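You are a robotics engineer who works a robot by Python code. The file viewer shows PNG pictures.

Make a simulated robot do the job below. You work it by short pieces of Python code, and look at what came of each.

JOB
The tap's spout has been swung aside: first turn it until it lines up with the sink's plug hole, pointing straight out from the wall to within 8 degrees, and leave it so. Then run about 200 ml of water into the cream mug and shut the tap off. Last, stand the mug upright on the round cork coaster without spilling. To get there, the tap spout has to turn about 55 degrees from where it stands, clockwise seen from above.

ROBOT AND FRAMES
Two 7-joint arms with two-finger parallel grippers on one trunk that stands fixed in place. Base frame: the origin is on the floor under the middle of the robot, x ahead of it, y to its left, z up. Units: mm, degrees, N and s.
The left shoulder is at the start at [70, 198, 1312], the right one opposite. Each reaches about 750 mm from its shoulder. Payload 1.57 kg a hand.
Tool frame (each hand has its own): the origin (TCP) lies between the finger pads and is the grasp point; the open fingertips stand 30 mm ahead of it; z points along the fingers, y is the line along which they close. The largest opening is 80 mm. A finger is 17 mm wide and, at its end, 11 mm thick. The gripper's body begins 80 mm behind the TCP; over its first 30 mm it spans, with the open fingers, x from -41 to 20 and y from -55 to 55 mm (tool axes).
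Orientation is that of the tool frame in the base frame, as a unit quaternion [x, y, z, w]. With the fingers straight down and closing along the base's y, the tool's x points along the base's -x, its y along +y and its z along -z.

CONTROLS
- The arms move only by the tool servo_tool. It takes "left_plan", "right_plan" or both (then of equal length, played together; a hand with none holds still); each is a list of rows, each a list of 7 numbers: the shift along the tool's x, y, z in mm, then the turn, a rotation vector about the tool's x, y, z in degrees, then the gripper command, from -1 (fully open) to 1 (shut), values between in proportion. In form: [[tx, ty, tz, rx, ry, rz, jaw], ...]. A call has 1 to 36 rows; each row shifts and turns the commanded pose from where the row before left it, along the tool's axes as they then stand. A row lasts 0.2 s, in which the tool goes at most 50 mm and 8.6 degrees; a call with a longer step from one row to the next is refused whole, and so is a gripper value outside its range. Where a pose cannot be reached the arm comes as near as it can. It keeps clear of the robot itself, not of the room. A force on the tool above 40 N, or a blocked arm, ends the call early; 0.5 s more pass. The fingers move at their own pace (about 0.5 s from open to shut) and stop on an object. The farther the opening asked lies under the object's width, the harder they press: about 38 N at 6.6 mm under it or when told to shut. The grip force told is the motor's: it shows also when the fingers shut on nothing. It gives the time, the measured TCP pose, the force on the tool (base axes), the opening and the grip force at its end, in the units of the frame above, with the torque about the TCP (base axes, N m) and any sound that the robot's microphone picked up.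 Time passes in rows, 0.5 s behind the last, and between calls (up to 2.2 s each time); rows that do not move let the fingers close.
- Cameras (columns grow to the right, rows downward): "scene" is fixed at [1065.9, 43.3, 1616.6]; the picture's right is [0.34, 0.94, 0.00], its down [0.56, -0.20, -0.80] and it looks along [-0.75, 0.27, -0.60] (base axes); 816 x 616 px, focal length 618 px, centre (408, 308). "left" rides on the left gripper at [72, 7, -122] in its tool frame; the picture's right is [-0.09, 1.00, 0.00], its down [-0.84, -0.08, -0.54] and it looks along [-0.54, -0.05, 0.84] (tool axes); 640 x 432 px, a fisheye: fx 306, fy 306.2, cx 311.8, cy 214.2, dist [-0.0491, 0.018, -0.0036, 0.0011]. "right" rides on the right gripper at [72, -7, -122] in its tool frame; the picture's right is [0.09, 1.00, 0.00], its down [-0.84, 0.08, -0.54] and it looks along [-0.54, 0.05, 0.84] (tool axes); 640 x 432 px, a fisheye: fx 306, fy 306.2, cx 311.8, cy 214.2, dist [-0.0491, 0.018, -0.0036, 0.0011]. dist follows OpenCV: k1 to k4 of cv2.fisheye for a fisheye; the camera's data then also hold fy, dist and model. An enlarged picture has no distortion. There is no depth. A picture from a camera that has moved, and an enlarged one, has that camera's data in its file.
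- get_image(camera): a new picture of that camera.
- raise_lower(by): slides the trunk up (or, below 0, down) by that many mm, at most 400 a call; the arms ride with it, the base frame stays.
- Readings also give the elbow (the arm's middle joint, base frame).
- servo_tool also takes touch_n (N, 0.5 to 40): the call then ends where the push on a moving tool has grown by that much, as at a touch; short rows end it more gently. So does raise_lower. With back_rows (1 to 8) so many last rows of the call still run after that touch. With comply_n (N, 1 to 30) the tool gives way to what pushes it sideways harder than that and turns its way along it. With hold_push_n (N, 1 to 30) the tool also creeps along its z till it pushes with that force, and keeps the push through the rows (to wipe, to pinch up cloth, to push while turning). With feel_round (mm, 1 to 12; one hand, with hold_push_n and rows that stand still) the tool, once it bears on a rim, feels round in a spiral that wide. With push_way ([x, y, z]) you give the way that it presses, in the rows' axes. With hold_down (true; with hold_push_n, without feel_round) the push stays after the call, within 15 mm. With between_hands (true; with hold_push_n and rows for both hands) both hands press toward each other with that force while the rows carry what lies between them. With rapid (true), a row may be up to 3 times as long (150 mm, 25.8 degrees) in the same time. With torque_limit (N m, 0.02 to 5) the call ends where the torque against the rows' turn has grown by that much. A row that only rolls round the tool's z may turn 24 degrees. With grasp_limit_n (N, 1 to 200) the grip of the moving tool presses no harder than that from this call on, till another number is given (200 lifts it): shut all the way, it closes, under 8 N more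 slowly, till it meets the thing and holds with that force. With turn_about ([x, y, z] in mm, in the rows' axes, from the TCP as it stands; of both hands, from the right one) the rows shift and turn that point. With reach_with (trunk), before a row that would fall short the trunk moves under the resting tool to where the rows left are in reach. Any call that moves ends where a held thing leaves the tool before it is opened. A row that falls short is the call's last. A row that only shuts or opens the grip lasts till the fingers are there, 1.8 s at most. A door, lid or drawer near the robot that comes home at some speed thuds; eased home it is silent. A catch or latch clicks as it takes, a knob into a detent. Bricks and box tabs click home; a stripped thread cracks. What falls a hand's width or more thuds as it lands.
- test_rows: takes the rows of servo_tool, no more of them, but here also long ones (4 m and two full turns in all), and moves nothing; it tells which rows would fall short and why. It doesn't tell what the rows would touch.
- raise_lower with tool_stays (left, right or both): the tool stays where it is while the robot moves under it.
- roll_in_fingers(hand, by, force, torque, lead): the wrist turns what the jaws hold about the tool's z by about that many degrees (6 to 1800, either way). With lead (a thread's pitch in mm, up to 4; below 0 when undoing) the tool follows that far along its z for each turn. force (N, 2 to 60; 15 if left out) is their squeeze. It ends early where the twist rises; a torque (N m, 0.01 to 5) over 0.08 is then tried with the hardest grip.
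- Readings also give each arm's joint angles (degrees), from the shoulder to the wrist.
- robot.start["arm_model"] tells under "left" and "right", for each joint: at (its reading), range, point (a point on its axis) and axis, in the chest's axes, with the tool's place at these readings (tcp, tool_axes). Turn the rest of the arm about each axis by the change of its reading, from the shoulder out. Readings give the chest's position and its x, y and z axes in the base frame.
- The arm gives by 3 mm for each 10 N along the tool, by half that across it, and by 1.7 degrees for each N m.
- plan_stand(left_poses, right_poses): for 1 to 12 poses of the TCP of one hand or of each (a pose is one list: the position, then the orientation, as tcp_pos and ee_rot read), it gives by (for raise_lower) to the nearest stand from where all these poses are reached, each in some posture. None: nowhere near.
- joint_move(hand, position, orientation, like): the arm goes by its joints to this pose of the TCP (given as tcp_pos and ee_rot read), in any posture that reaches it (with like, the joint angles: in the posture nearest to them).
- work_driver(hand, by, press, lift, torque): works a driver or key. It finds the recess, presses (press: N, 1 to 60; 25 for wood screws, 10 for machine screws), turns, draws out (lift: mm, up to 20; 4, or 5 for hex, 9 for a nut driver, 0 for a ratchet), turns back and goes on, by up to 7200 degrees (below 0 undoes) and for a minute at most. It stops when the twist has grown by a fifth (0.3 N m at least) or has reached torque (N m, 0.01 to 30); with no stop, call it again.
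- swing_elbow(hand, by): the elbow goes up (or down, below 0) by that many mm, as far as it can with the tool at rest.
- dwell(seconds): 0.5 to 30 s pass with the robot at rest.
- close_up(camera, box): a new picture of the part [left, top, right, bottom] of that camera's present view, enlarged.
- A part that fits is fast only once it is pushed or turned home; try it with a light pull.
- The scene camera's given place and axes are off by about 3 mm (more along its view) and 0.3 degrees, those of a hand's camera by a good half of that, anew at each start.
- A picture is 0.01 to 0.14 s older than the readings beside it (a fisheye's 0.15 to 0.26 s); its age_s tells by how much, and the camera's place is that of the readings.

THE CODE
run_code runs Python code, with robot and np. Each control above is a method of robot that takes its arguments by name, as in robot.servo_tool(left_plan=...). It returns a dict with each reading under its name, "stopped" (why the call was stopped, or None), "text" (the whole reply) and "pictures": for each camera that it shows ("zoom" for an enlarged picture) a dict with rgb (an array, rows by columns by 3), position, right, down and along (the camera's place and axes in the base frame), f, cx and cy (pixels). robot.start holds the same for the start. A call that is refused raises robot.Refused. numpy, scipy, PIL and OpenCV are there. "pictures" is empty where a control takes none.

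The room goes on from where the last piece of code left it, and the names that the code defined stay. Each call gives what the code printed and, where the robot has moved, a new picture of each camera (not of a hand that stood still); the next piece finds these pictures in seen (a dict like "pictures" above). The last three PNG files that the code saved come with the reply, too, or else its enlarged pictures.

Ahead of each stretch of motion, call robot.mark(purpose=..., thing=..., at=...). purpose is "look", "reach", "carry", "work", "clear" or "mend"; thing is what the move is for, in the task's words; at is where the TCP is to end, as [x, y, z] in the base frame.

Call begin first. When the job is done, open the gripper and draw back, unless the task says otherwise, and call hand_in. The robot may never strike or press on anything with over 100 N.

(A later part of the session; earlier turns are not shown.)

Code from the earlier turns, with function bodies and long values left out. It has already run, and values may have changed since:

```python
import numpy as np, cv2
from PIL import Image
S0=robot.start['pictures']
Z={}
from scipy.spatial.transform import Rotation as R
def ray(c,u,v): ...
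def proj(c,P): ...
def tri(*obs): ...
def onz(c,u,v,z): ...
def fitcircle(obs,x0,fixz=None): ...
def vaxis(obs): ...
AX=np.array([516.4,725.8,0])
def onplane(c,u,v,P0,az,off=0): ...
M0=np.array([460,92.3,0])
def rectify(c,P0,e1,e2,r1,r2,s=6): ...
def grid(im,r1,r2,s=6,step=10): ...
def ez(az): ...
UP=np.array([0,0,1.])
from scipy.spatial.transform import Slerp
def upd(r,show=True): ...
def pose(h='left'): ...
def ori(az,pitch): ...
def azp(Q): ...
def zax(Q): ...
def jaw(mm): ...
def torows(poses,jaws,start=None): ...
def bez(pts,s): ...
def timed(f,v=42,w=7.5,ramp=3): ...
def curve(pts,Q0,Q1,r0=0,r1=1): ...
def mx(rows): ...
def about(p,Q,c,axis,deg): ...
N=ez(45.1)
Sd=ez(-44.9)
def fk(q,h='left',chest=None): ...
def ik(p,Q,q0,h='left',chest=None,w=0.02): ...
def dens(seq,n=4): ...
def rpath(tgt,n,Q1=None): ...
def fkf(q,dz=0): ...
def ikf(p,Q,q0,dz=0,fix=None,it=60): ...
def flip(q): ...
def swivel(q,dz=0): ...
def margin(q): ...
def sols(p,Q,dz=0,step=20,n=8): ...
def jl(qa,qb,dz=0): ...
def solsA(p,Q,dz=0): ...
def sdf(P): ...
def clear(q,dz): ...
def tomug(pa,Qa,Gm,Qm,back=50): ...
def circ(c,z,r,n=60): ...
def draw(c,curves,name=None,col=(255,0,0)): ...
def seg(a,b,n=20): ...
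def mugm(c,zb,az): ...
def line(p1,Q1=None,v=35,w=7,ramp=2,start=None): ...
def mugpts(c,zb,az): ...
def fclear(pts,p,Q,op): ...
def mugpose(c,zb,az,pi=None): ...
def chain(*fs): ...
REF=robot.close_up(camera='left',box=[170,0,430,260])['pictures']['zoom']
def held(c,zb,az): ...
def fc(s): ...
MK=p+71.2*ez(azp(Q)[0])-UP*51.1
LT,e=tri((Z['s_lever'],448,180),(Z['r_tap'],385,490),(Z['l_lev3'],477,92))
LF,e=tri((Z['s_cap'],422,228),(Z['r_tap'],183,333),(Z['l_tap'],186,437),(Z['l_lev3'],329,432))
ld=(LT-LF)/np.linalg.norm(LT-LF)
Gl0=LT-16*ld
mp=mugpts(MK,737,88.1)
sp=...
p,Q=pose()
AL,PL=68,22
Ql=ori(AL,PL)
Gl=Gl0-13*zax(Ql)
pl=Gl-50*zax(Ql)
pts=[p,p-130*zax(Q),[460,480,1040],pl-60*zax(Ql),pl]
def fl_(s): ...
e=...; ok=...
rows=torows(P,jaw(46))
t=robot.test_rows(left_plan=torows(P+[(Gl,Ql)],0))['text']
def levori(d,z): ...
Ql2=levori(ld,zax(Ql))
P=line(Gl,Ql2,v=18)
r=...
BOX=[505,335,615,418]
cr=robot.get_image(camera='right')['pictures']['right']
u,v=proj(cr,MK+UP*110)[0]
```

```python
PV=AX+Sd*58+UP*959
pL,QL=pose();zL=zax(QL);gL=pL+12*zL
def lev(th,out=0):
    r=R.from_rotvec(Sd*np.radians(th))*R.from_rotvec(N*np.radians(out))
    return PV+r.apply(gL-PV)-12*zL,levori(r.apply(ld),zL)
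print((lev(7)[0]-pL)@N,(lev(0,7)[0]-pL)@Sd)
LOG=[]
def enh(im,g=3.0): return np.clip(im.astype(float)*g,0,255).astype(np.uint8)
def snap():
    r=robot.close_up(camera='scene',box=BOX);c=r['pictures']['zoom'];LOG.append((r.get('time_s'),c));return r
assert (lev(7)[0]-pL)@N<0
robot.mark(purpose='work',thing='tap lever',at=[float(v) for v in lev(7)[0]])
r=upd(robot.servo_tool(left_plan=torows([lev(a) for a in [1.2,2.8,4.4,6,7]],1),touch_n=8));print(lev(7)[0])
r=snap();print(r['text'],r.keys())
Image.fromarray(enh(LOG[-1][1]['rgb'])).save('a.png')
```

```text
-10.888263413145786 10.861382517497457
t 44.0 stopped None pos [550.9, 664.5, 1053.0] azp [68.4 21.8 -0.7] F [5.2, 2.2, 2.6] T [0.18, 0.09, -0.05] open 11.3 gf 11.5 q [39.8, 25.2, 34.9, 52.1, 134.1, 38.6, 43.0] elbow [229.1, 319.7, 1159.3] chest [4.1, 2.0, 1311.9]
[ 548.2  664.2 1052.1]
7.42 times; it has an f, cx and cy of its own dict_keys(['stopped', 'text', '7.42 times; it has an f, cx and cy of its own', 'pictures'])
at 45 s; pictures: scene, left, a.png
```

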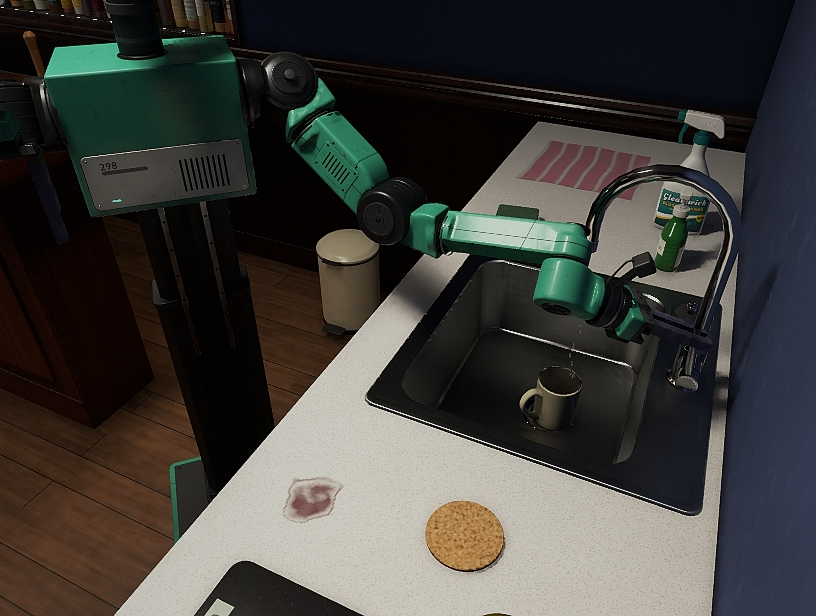

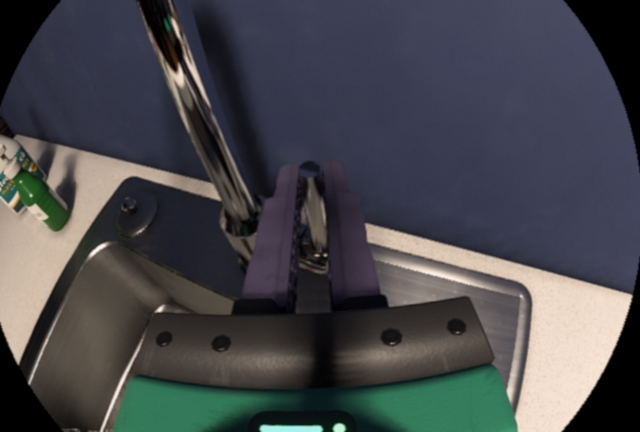

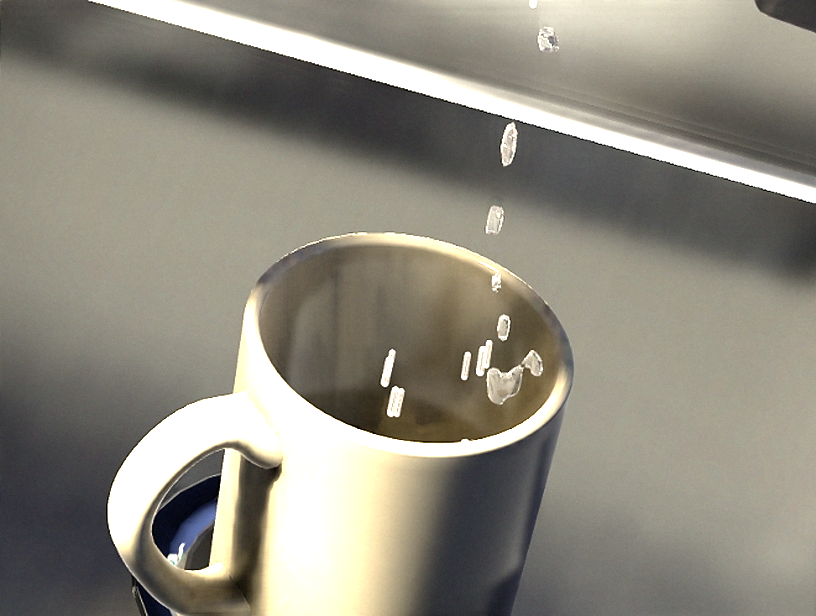

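```python
RB=[560,140,620,200]
a=snap()['pictures']['zoom'];b=robot.close_up(camera='right',box=RB)['pictures']['zoom']
st=[seg([383,592,832],[383,592,1113],30)]
Image.fromarray(draw(dict(a,rgb=enh(a['rgb'],2.5)),st)).save('a.png');Image.fromarray(draw(dict(b,rgb=enh(b['rgb'],1.7)),st)).save('b.png')
```

```text
at 48 s; pictures: a.png, b.png
```

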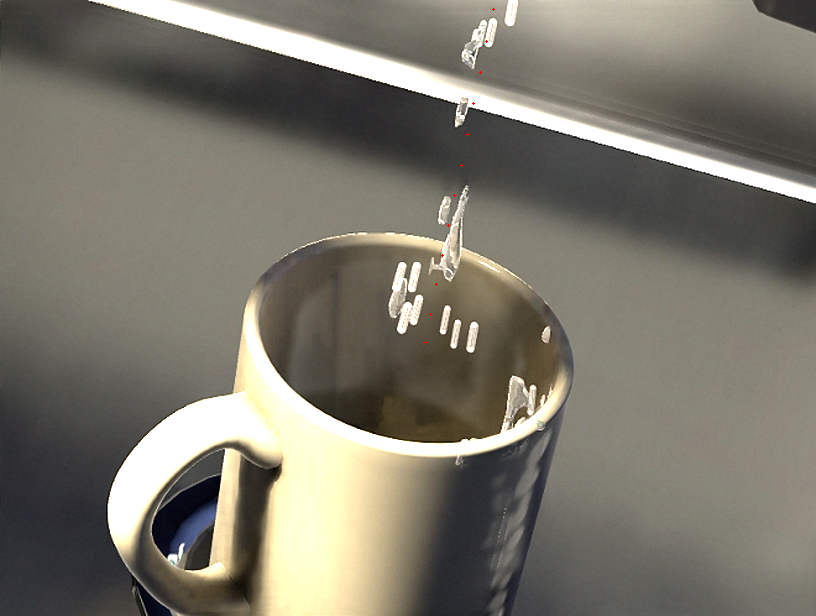

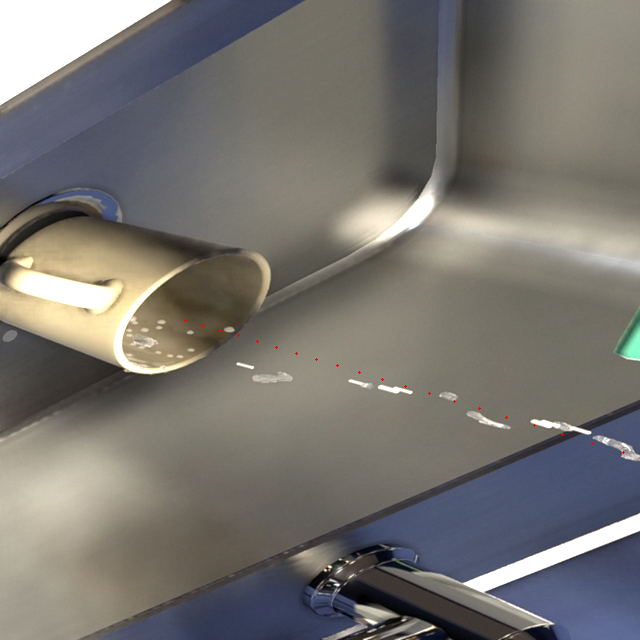

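```python
MKs=fitcircle([(Z['s_k0'],[(243,320),(573,368),(380,233),(440,457),(300,415),(520,287),(290,256),(530,432)])],[380,588,832,40],832)[0];print(MKs)
def levels(c=MKs):
    out=[]
    for ml in [100,150,200,250]:
        z=746+ml*1000/(np.pi*35.3**2);out.append(np.array([[c[0]+36*np.cos(a),c[1]+36*np.sin(a),z] for a in np.radians(np.linspace(100,183,8))]))
    return out
b=robot.close_up(camera='right',box=[575,150,635,210])['pictures']['zoom'];a=snap()['pictures']['zoom']
Image.fromarray(draw(dict(a,rgb=enh(a['rgb'],2.5)),st+levels())).save('a.png');Image.fromarray(draw(dict(b,rgb=enh(b['rgb'],1.5)),st)).save('b.png')
```

```text
[381.7 587.3 832.   39.6]
at 51 s; pictures: a.png, b.png
```

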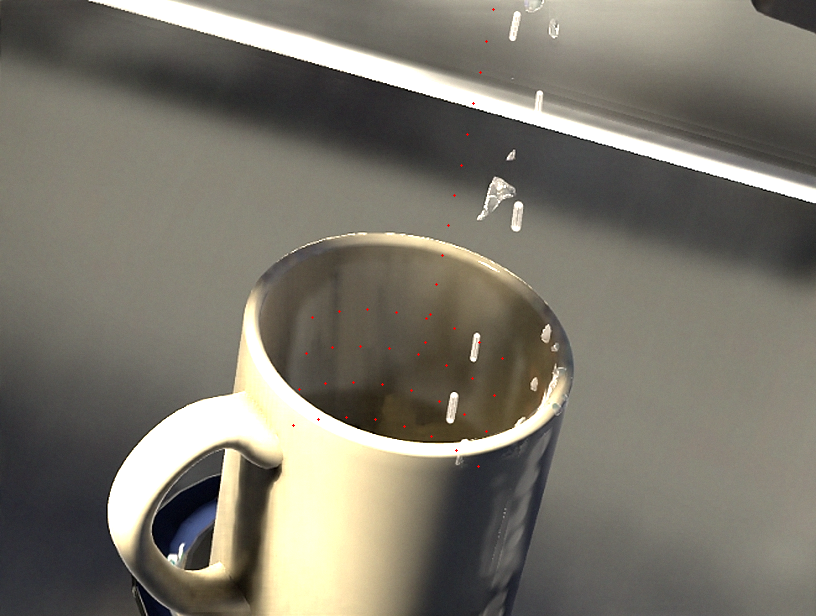

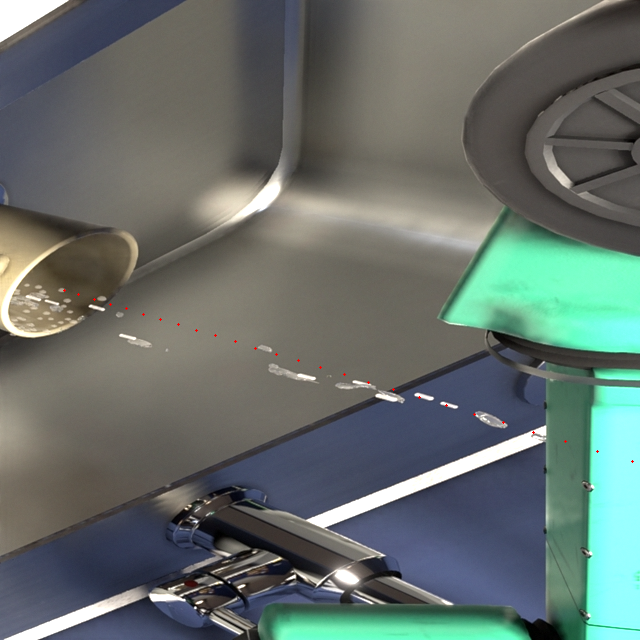

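```python
robot.mark(purpose='work',thing='tap lever',at=[float(v) for v in lev(11)[0]])
r=upd(robot.servo_tool(left_plan=torows([lev(a) for a in [8.3,9.8,11]],1,lev(7))));print(lev(11)[0])
a=snap()['pictures']['zoom']
Image.fromarray(draw(dict(a,rgb=enh(a['rgb'],2.5)),st+levels())).save('a.png')
```

```text
t 52.4 stopped None pos [546.3, 660.5, 1051.9] azp [68.4 21.3  0.7] F [3.9, 0.8, 1.0] T [0.16, 0.16, -0.06] open 11.4 gf 11.2 q [37.6, 24.0, 35.7, 55.6, 135.1, 39.3, 43.3] elbow [222.1, 314.8, 1150.5] chest [5.9, 0.0, 1311.0]
[ 543.9  659.8 1051.1]
at 53 s; pictures: scene, left, a.png
```

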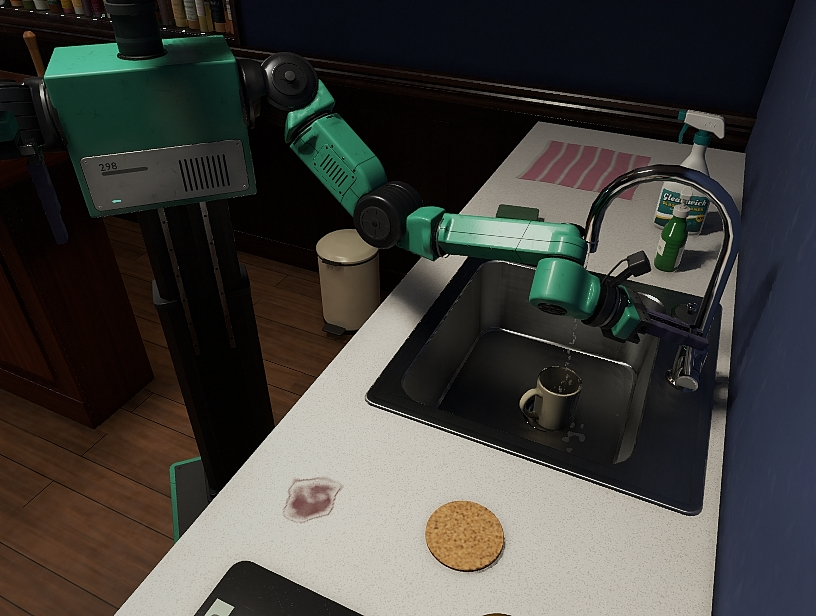

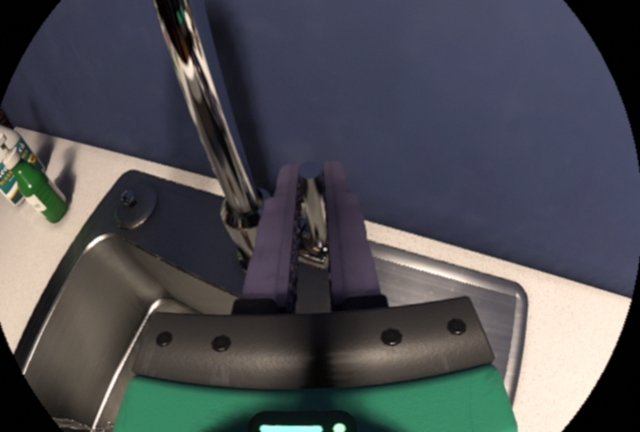

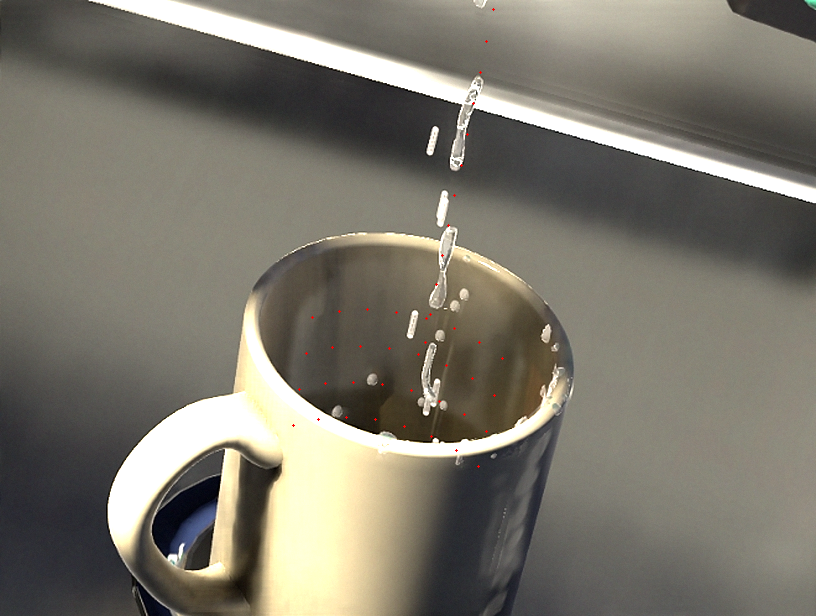

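```python
def show(n=1,name='a.png'):
    ims=[]
    for _,a in LOG[-n:]:
        im=draw(dict(a,rgb=enh(a['rgb'],2.5)),levels())[170:490,220:600];ims.append(cv2.resize(im,None,fx=1.6,fy=1.6,interpolation=cv2.INTER_CUBIC))
    Image.fromarray(np.hstack(ims)).save(name)
snap();show(2)
```

```text
at 56 s; pictures: a.png
```

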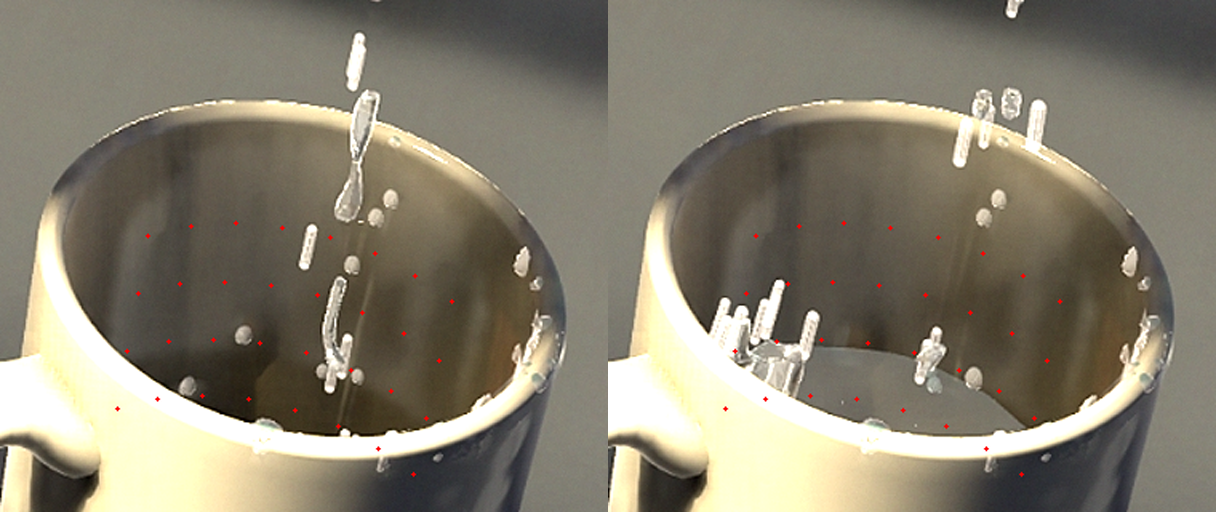

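```python
robot.mark(purpose='work',thing='tap lever',at=[float(v) for v in lev(0)[0]])
r=upd(robot.servo_tool(left_plan=torows([lev(a) for a in [4,0,-1.6]],1,lev(11))));print(lev(0)[0])
snap();show(2)
```

```text
t 57.5 stopped None pos [556.0, 670.4, 1052.5] azp [68.1 22.2 -3.4] F [-4.4, -3.7, 1.2] T [-0.06, 0.01, 0.04] open 11.3 gf 11.6 q [45.5, 27.8, 33.7, 42.7, 130.5, 36.0, 43.0] elbow [238.8, 328.7, 1175.7] chest [1.8, -0.4, 1311.0]
[ 555.9  671.9 1052.8]
at 58 s; pictures: scene, left, a.png
```

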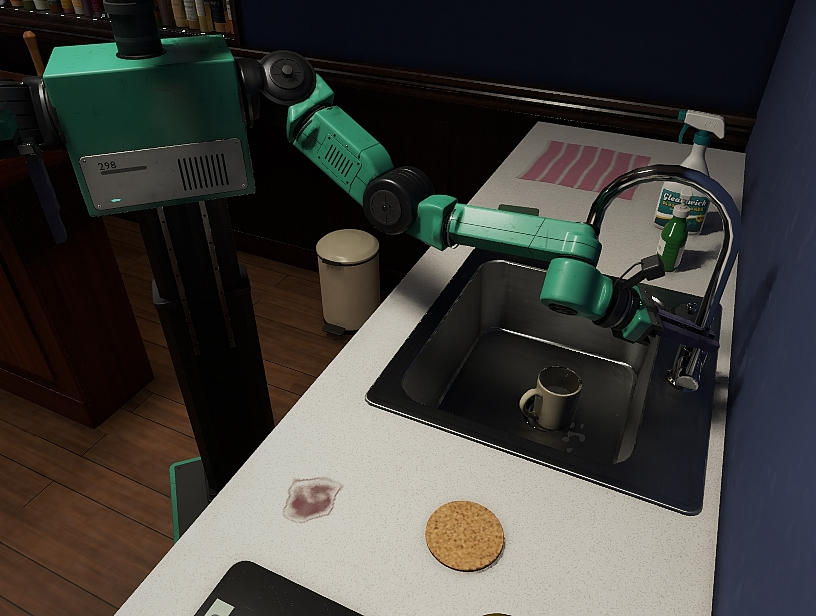

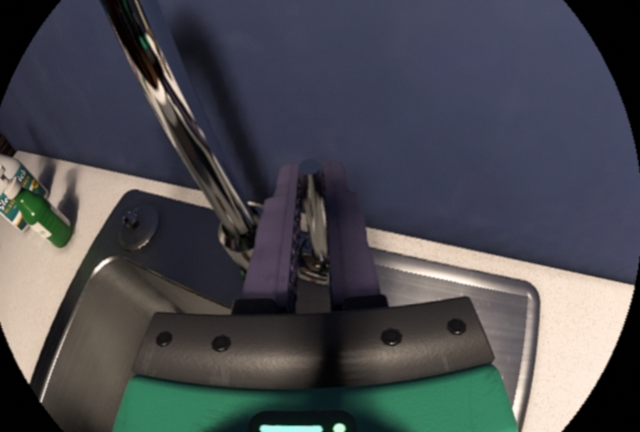

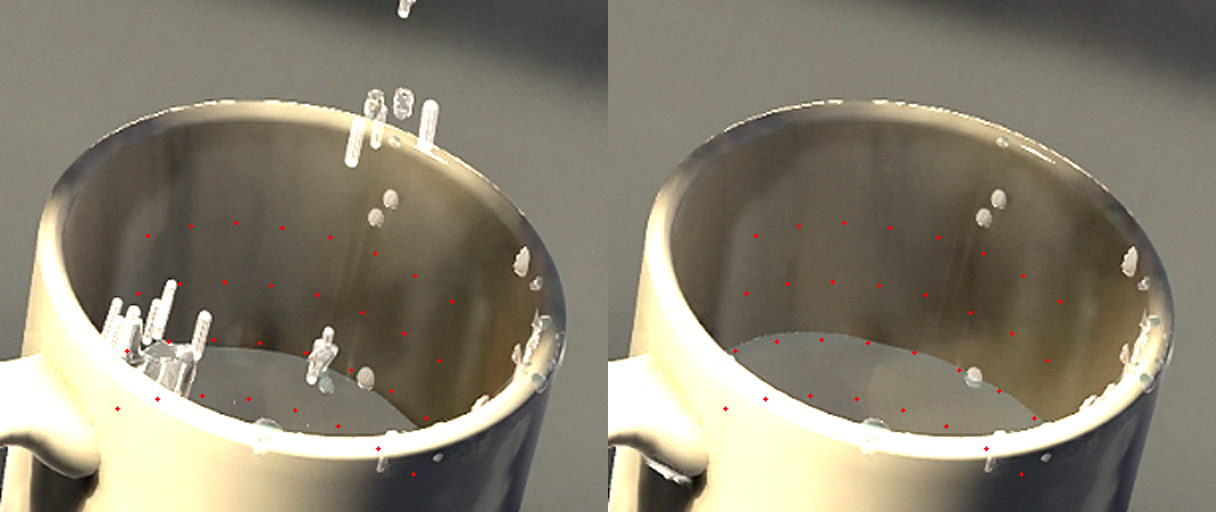

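```python
snap();a=LOG[-1][1]
b=robot.close_up(camera='right',box=[563,146,598,181])['pictures']['zoom'];Z['r_k1']=b
Image.fromarray(enh(a['rgb'],3)).save('a.png');Image.fromarray(enh(b['rgb'],1.8)).save('b.png')
c=robot.close_up(camera='left',box=[220,120,400,300])['pictures']['zoom']
Image.fromarray(np.hstack([Z['l_lev5']['rgb'],c['rgb']])).save('c.png')
def oncyl(c,u,v,ctr,r):
    o,d=ray(c,u,v);w=o[:2]-np.array(ctr[:2]);A=d[:2]@d[:2];B=w@d[:2];s=(-B+np.sqrt(B*B-A*(w@w-r*r)))/A;return (o+s*d)[2]
for u,v in [(760,338),(815,332),(870,337),(930,353),(1000,391)]:
    print([round(oncyl(a,220+(u-608)/1.6,170+v/1.6,MKs,rr),1) for rr in (35,36)])
```

```text
[np.float64(786.7), np.float64(785.6)]
[np.float64(786.6), np.float64(785.7)]
[np.float64(786.4), np.float64(785.4)]
[np.float64(786.1), np.float64(785.2)]
[np.float64(785.4), np.float64(784.4)]
at 60 s; pictures: a.png, b.png, c.png
```

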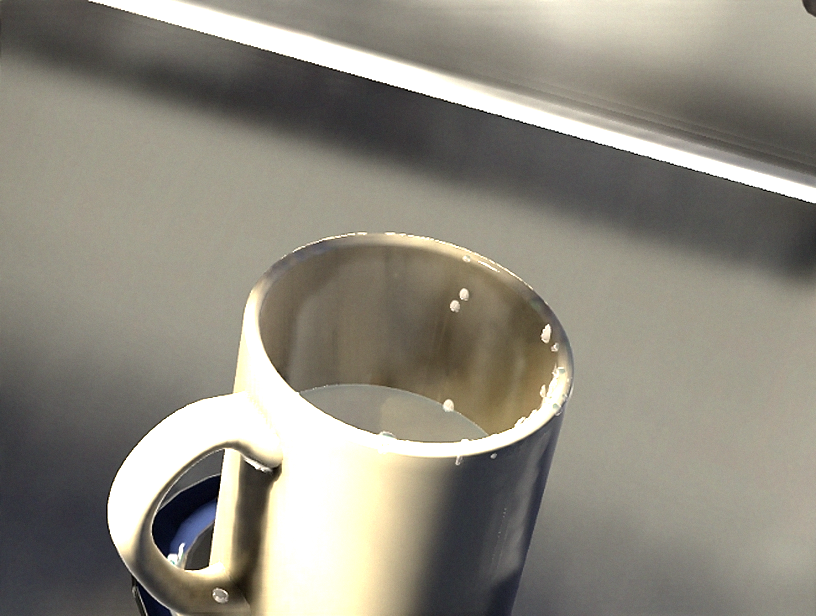

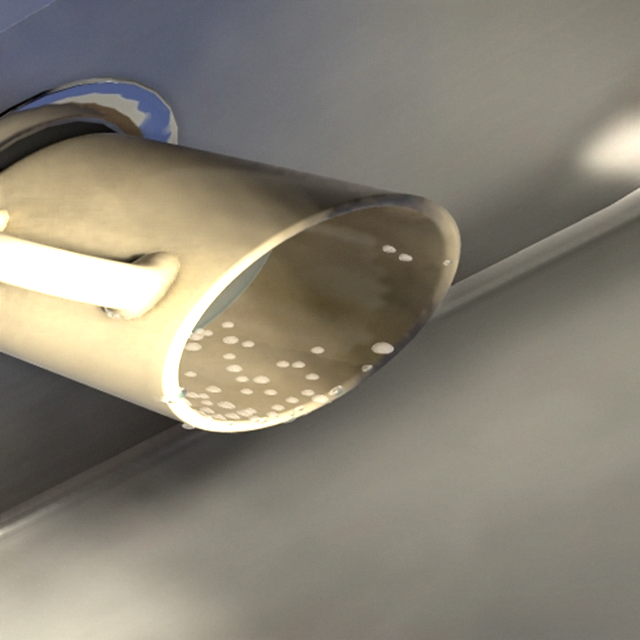

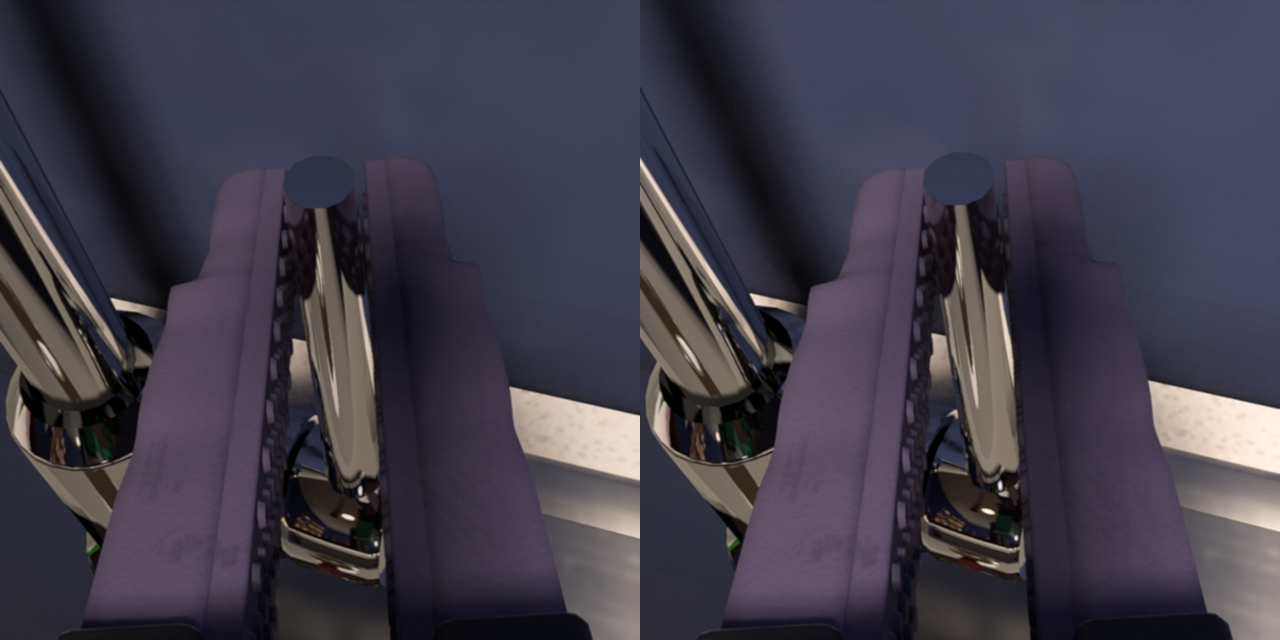

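```python
def sil(c,u,v,ctr):
    o,d=ray(c,u,v);w=np.array(ctr[:2])-o[:2];s=w@d[:2]/(d[:2]@d[:2]);q=o+s*d;return round(np.linalg.norm(q[:2]-ctr[:2]),1),round(q[2],1)
c=Z['s_mug'];vd=M0[:2]-c['position'][:2];azv=np.degrees(np.arctan2(vd[1],vd[0]))
im=grid(enh(rectify(c,M0,ez(azv-90),UP,(-50,50),(890,1010),8),1.5),(-50,50),(890,1010),8)
c=Z['r_mug2'];vd=M0[:2]-c['position'][:2];azv=np.degrees(np.arctan2(vd[1],vd[0]))
im2=grid(rectify(c,M0,ez(azv-90),UP,(-50,50),(890,1010),8),(-50,50),(890,1010),8)
Image.fromarray(np.hstack([im,im2])).save('a.png')
# floor circle in the in-hand reference picture
x,e=fitcircle([(REF,[(92,110),(536,90),(305,335),(122,0),(513,0),(160,268),(455,255)])],[451,91,1002,40],1002.3);print(x,e)
for z in [910,913,916,919]: print(z,np.round([np.hypot(*(onz(REF,u,v,z)[:2]-x[:2])) for u,v in [(246,298),(260,252),(295,218),(345,205),(395,218),(432,257)]],1))
print('inner rim',np.round([np.hypot(*(onz(REF,u,v,1002.3)[:2]-x[:2])) for u,v in [(112,110),(516,90),(305,314),(146,0),(490,0)]],1))
for rr in (34,35,36): print(rr,[round(oncyl(a,u,v,MKs,rr),1) for u,v in [(300,392),(345,384),(400,389),(440,402),(487,434)]])
xr,e=fitcircle([(b,[(162,385),(461,245),(392,194),(225,433),(250,255),(380,366)])],[380,588,832,40],832);print(xr,e)
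for rr in (34,35,36): print(rr,[round(oncyl(b,u,v,xr,rr),1) for u,v in [(268,258),(240,297),(200,328)]])
```

```text
[452.2  92.5 999.9  38.8] [ 0.1  0.6  1.3 -0.3  0.2 -0.3 -1.7]
910 [34.5 35.9 36.5 36.2 35.9 34.9]
913 [33.6 34.5 34.8 34.5 34.4 33.9]
916 [32.7 33.1 33.1 32.8 32.9 33. ]
919 [31.8 31.7 31.4 31.  31.5 32.1]
inner rim [35.2 36.1 36.4 34.7 35.6]
34 [np.float64(785.5), np.float64(785.3), np.float64(785.5), np.float64(785.9), np.float64(786.1)]
35 [np.float64(784.2), np.float64(784.3), np.float64(784.6), np.float64(784.9), np.float64(784.8)]
36 [np.float64(783.0), np.float64(783.4), np.float64(783.7), np.float64(783.9), np.float64(783.6)]
[378.9 590.9 836.2  40. ] [ 0.3  0.4  0.3  0.3 -0.6 -0.6]
34 [np.float64(785.1), np.float64(785.2), np.float64(784.2)]
35 [np.float64(784.3), np.float64(784.4), np.float64(783.3)]
36 [np.float64(783.4), np.float64(783.7), np.float64(782.5)]
at 60 s; pictures: a.png
```

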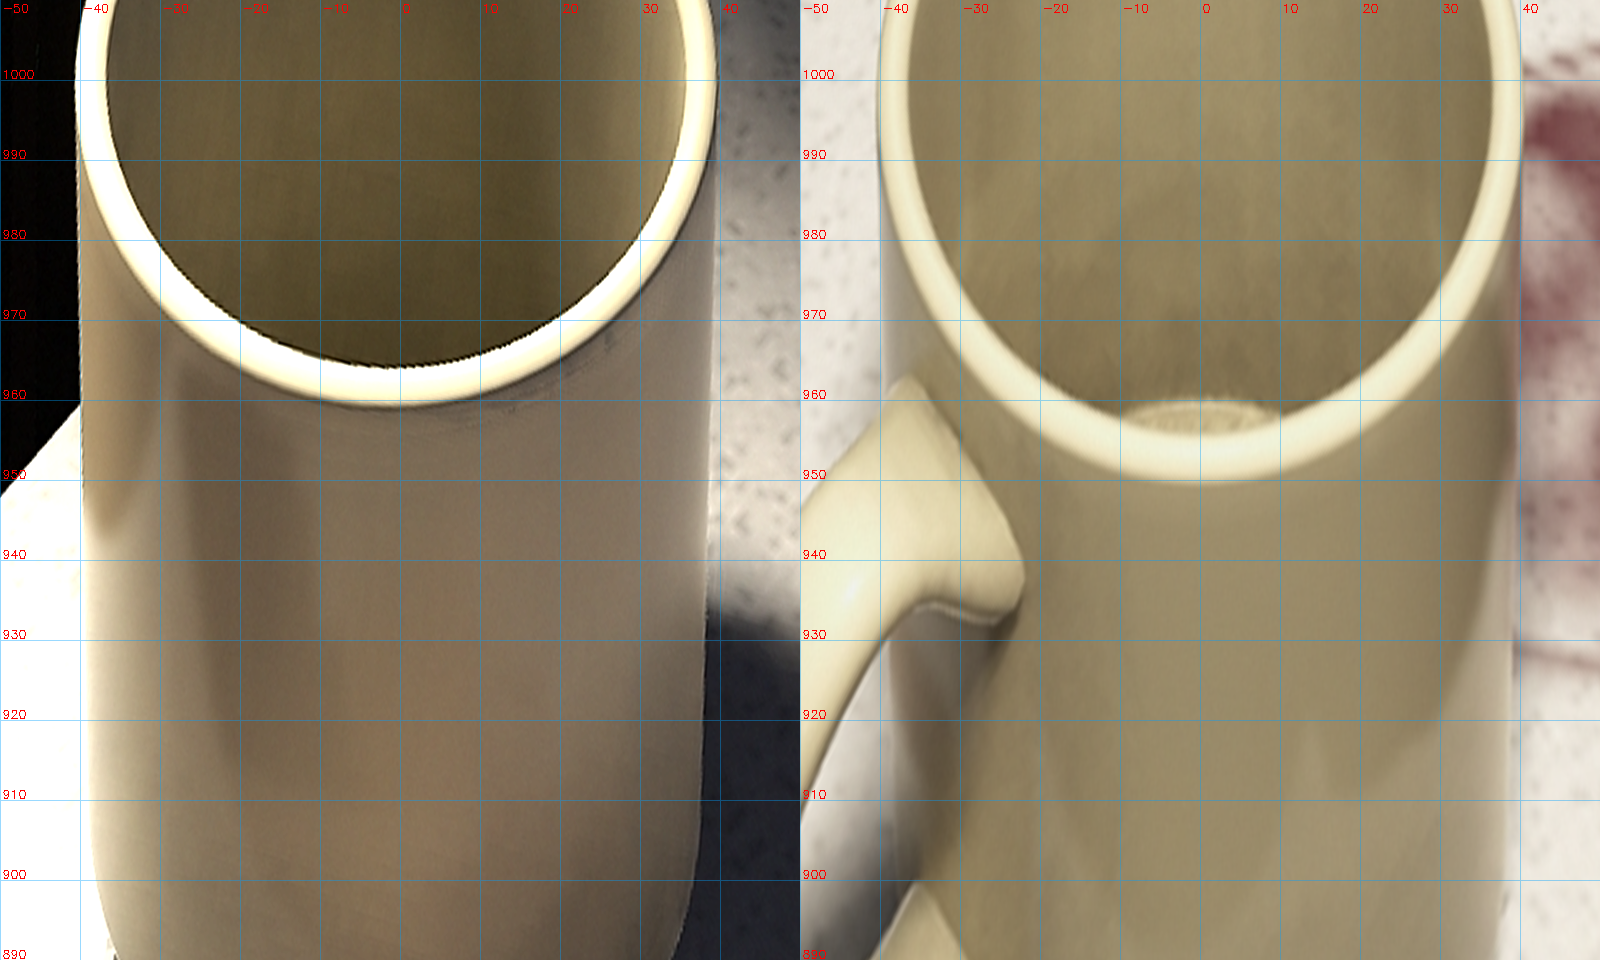

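```python
robot.mark(purpose='work',thing='tap lever',at=[float(v) for v in lev(0)[0]])
r=upd(robot.servo_tool(left_plan=torows([lev(x) for x in [4,9,11]+[11]*11+[4,0,-1.8]],1,lev(-1.6))))
snap();show(2)
```

```text
t 63.6 stopped None pos [556.2, 670.1, 1052.4] azp [68.4 22.  -3.4] F [-3.6, -5.3, -1.5] T [-0.06, -0.03, 0.0] open 11.3 gf 11.2 q [45.7, 28.6, 31.6, 41.8, 130.6, 36.7, 45.0] elbow [237.7, 333.2, 1182.4] chest [1.9, 0.1, 1311.9]
at 64 s; pictures: scene, a.png
```

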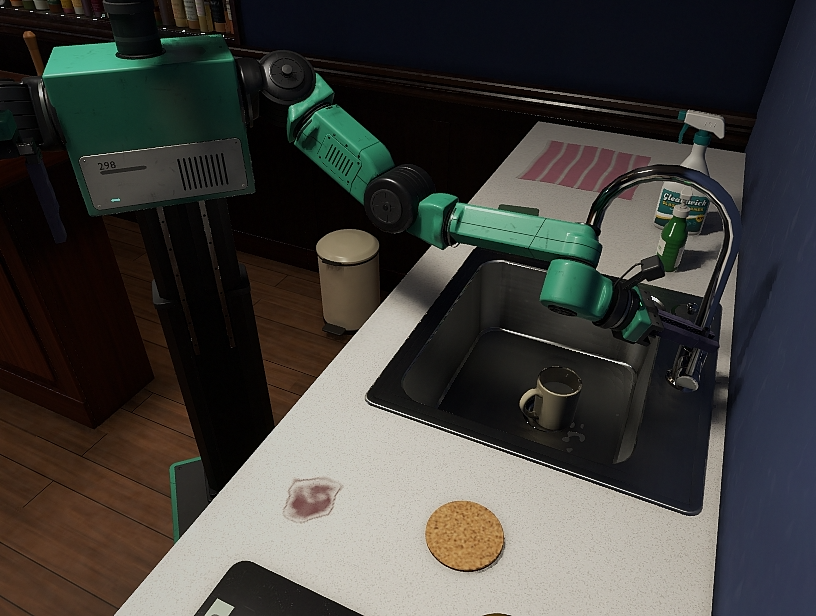

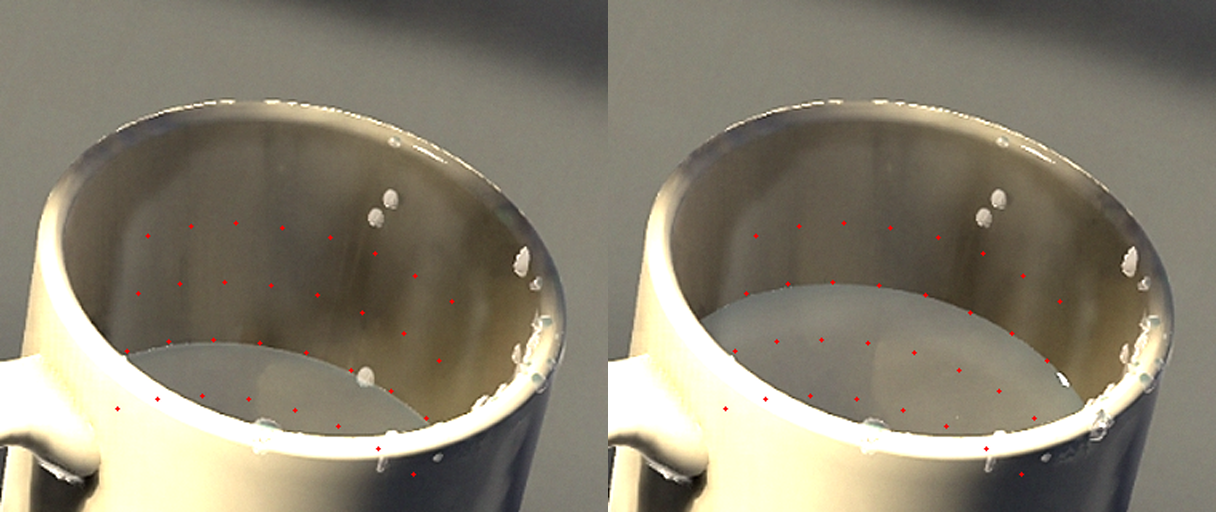

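```python
snap();show(2)
c=robot.close_up(camera='left',box=[220,120,400,300])['pictures']['zoom']
Image.fromarray(np.hstack([draw(Z['l_lev5'],[circ(LT,LT[2],5)]),draw(c,[circ(LT,LT[2],5)])])).save('b.png')
p,Q=pose()
Gk,Qk=held(MK,737.2,88.1);Gk=Gk+1.0*ez(88.1);pk=Gk-60*zax(Qk)
pl=p-40*zax(Q)
sl=Slerp([0,1],R.concatenate([Q,Qk]))
def mid(s):
    u=s*s*(3-2*s);return bez([pl,pl-60*zax(Q),[460,490,1030],pk-80*zax(Qk),pk],s),sl(u)
fb=chain(curve([p,pl],Q,Q),mid,curve([pk,Gk-12*zax(Qk)],Qk,Qk))
for s in np.linspace(0,1,19):
    a,b=fb(s);q,e=ikf(a,b,[30,18,40,80,130,50,30],0,fix=1);cl=clear(q,0);cam=a+b.apply([72,7,-122])
    print(a,q.round(),round(e),[round(fclear(mp,a,b,44)),round(fclear(seg(LF,LT),a,b,44)),round(np.linalg.norm(sp-cam,axis=1).min()),round(np.linalg.norm(sp-cl['fe'],axis=1).min())],cl['fore'],cl['wrist'])
Pb=[(p,Q)]*3+timed(fb,v=34,ramp=4);print(len(Pb),robot.test_rows(left_plan=torows(Pb+[(Gk,Qk)],0))['text'])
```

```text
[ 556.2  670.1 1052.4] [ 54.  18.  61.  45. 109.  26.  32.] 0 [252, 18, 142, 97] 269 237
[ 553.9  664.4 1054.9] [ 49.  18.  53.  49. 118.  30.  32.] 0 [252, 18, 147, 101] 260 238
[ 551.7  658.6 1057.4] [ 46.  18.  49.  53. 124.  34.  32.] 0 [252, 18, 147, 104] 252 240
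[ 549.4  652.9 1059.9] [ 43.  18.  45.  56. 128.  36.  32.] 0 [252, 18, 145, 107] 244 241
[ 547.1  647.1 1062.4] [ 40.  18.  43.  60. 131.  39.  32.] 0 [252, 19, 144, 111] 237 243
[ 544.8  641.4 1064.9] [ 38.  18.  40.  63. 133.  41.  33.] 0 [252, 21, 143, 115] 231 244
[ 542.6  635.6 1067.4] [ 36.  18.  39.  65. 135.  43.  33.] 0 [252, 25, 142, 120] 226 246
[ 522.4  595.7 1069.1] [ 26.  18.  31.  80. 143.  57.  37.] 0 [239, 61, 142, 151] 202 252
[ 491.3  551.3 1046.6] [ 18.  18.  26.  91. 148.  71.  43.] 0 [201, 111, 145, 181] 186 248
[ 454.   510.9 1004.8] [ 10.  18.  23.  97. 153.  82.  50.] 0 [153, 161, 145, 202] 175 232
[416.6 482.2 950.3] [  4.  18.  22.  98. 160.  87.  59.] 0 [104, 207, 143, 206] 169 203
[387.2 472.  891.8] [ -0.  18.  23.  92. 166.  84.  64.] 0 [60, 251, 153, 197] 166 166
[375.6 486.1 839.4] [  1.  18.  25.  80. 167.  74.  66.] 0 [20, 267, 171, 187] 144 129
[375.7 490.3 832.6] [  2.  18.  25.  78. 167.  73.  65.] 0 [16, 267, 174, 186] 140 125
[375.9 494.5 825.8] [  3.  18.  26.  75. 166.  71.  65.] 0 [15, 267, 177, 184] 135 122
[376.  498.6 819. ] [  4.  18.  26.  73. 166.  69.  65.] 0 [14, 267, 180, 184] 131 118
[376.1 502.8 812.1] [  5.  18.  27.  70. 165.  67.  65.] 0 [14, 267, 184, 184] 127 116
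[376.3 507.  805.3] [  6.  18.  28.  67. 165.  65.  64.] 0 [14, 267, 188, 185] 123 113
[376.4 511.2 798.5] [  7.  18.  29.  64. 164.  63.  64.] 0 [14, 267, 192, 185] 119 112
21 every row is in reach
at 66 s; pictures: scene, a.png, b.png
```

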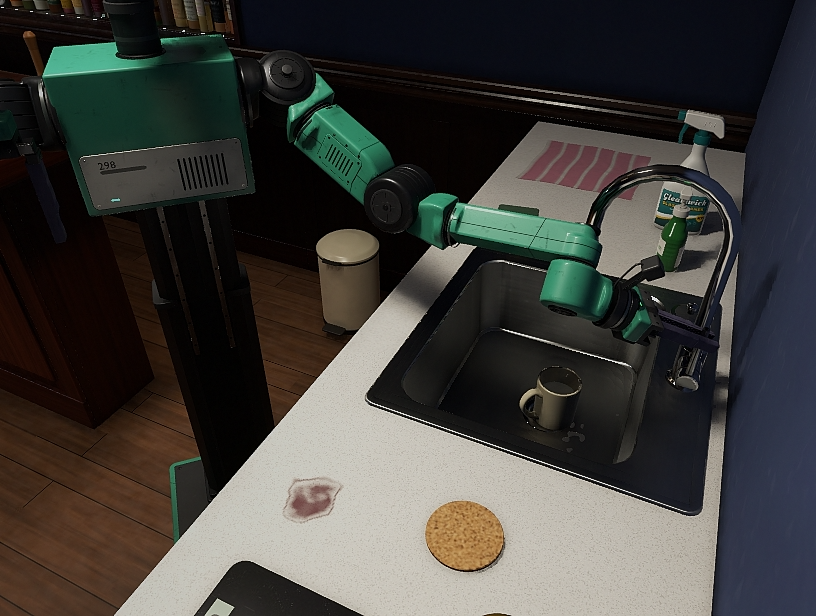

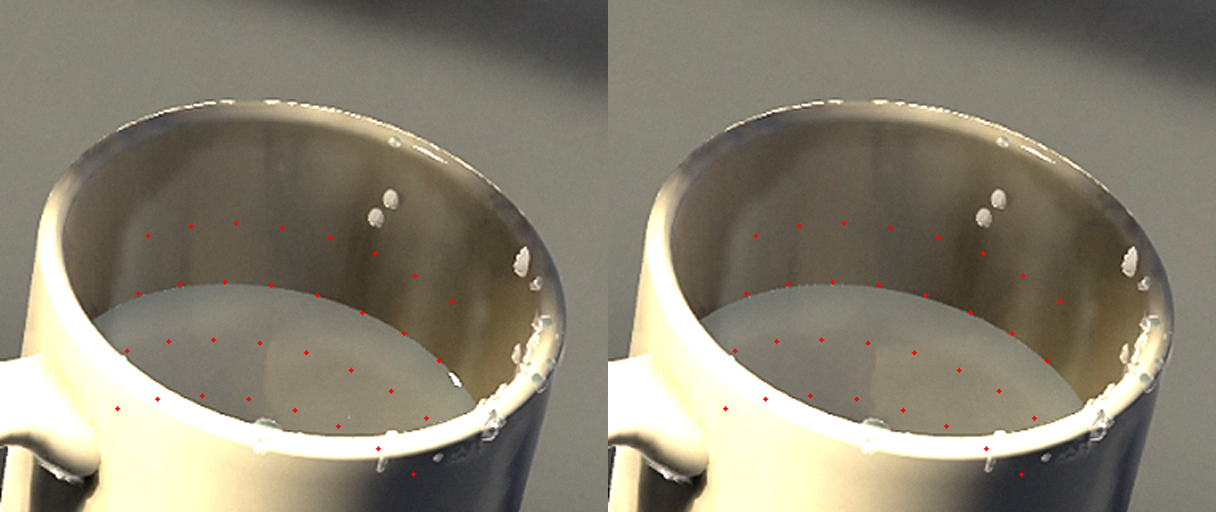

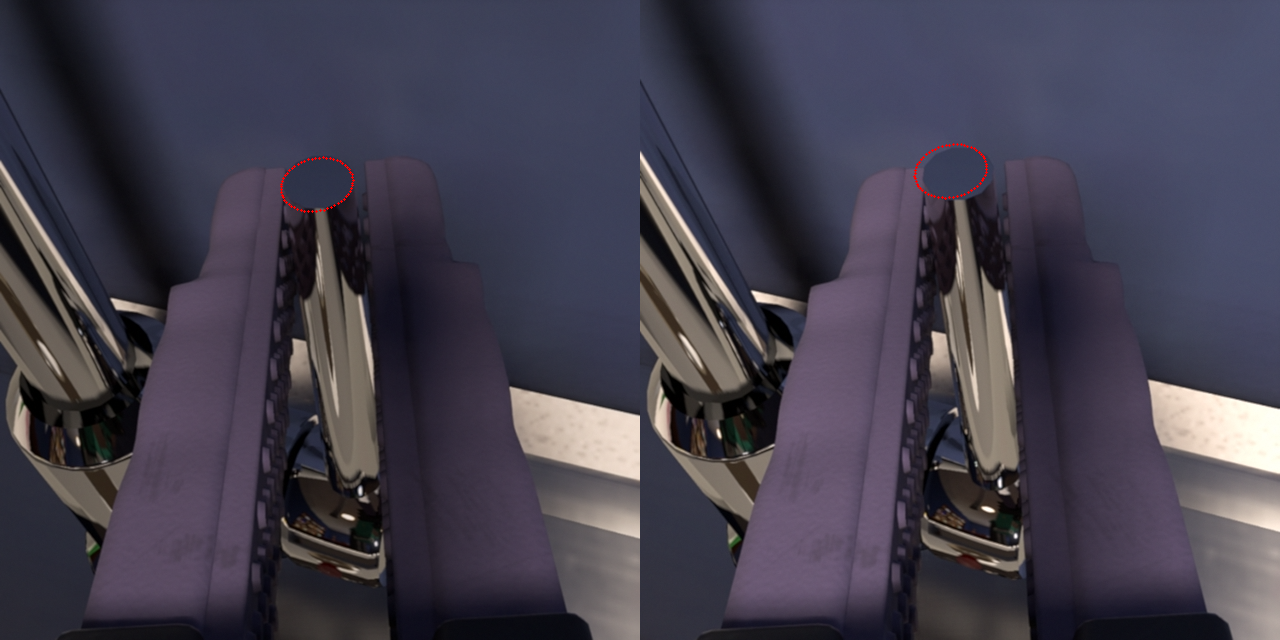

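```python
c=robot.close_up(camera='scene',box=[640,300,760,400])['pictures']['zoom']
def crop(c):
    im=cv2.resize(enh(c['rgb'],2.2)[140:520,230:500],None,fx=2.5,fy=2.5,interpolation=cv2.INTER_CUBIC)
    for u,v in [(426,178),(471,184),(448,167),(260,469),(322,445),(363,462)]: cv2.circle(im,(int((u-230)*2.5),int((v-140)*2.5)),2,(0,255,0),-1)
    return im
Image.fromarray(np.hstack([crop(Z['s_lever']),crop(c)])).save('a.png')
```

```text
at 66 s; pictures: a.png
```

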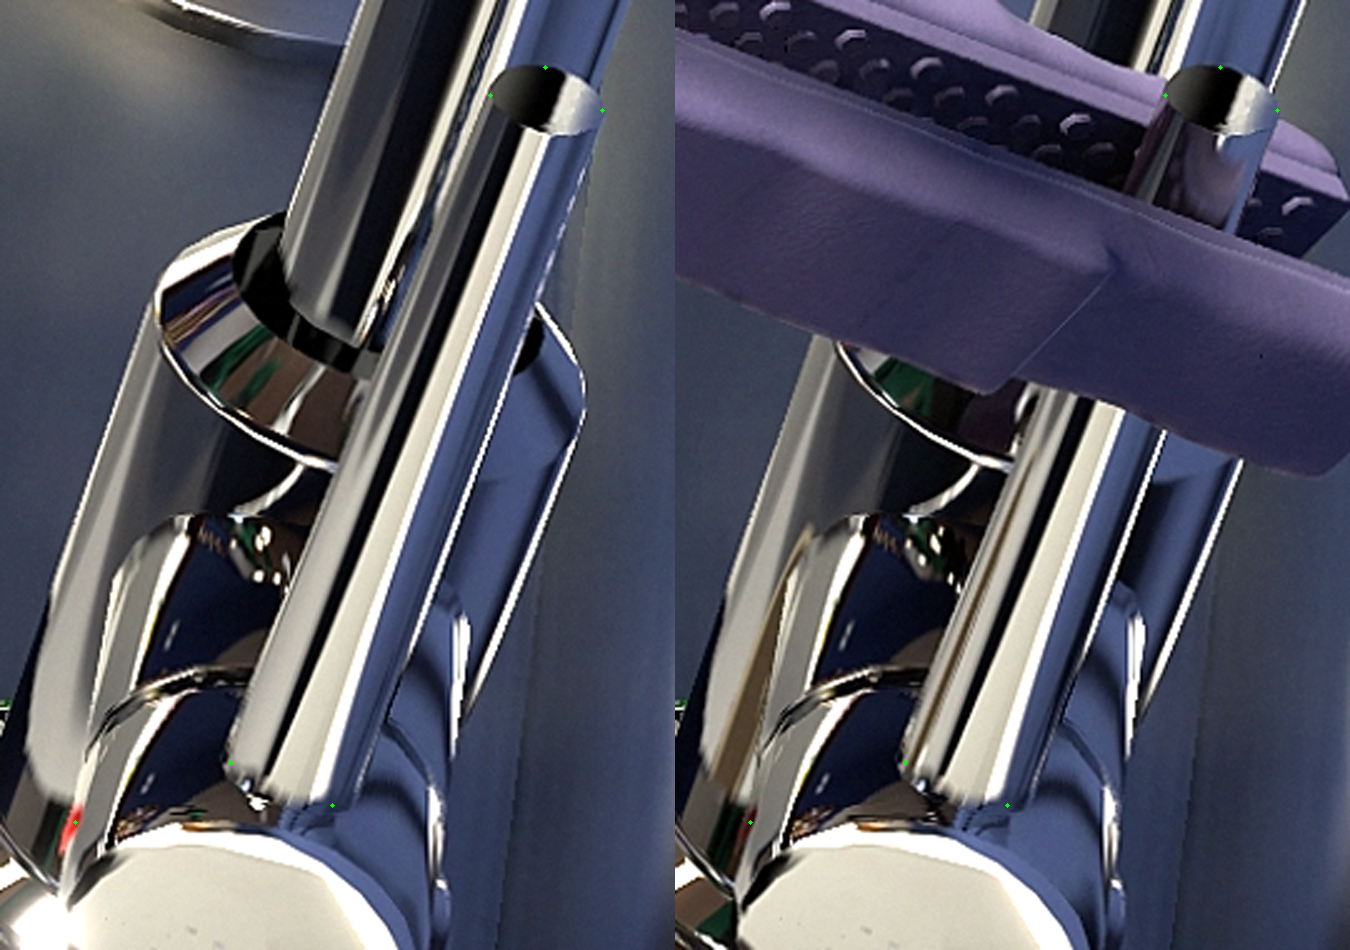

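```python
robot.mark(purpose='reach',thing='cream mug',at=[float(v) for v in Gk])
r=upd(robot.servo_tool(left_plan=torows(Pb,jaw(46),lev(-1.8)),grasp_limit_n=200));print(Pb[-1][0])
Z['l_h2']=robot.close_up(camera='left',box=[170,0,430,260])['pictures']['zoom']
draw(Z['l_h2'],mugm(MK,737,88.1),'a.png')
snap();show(1,'b.png')
```

```text
t 70.4 stopped None pos [376.6, 509.2, 798.1] azp [87.8 58.2  0.3] F [0.2, -0.9, 0.3] T [-0.02, -0.01, -0.04] open 46.6 gf 0.1 q [13.5, 3.4, 49.6, 69.0, 148.2, 57.5, 49.2] elbow [146.0, 232.8, 1073.5] chest [3.9, 0.3, 1310.8]
[376.4 511.2 798.5]
at 70 s; pictures: scene, left, a.png, b.png
```

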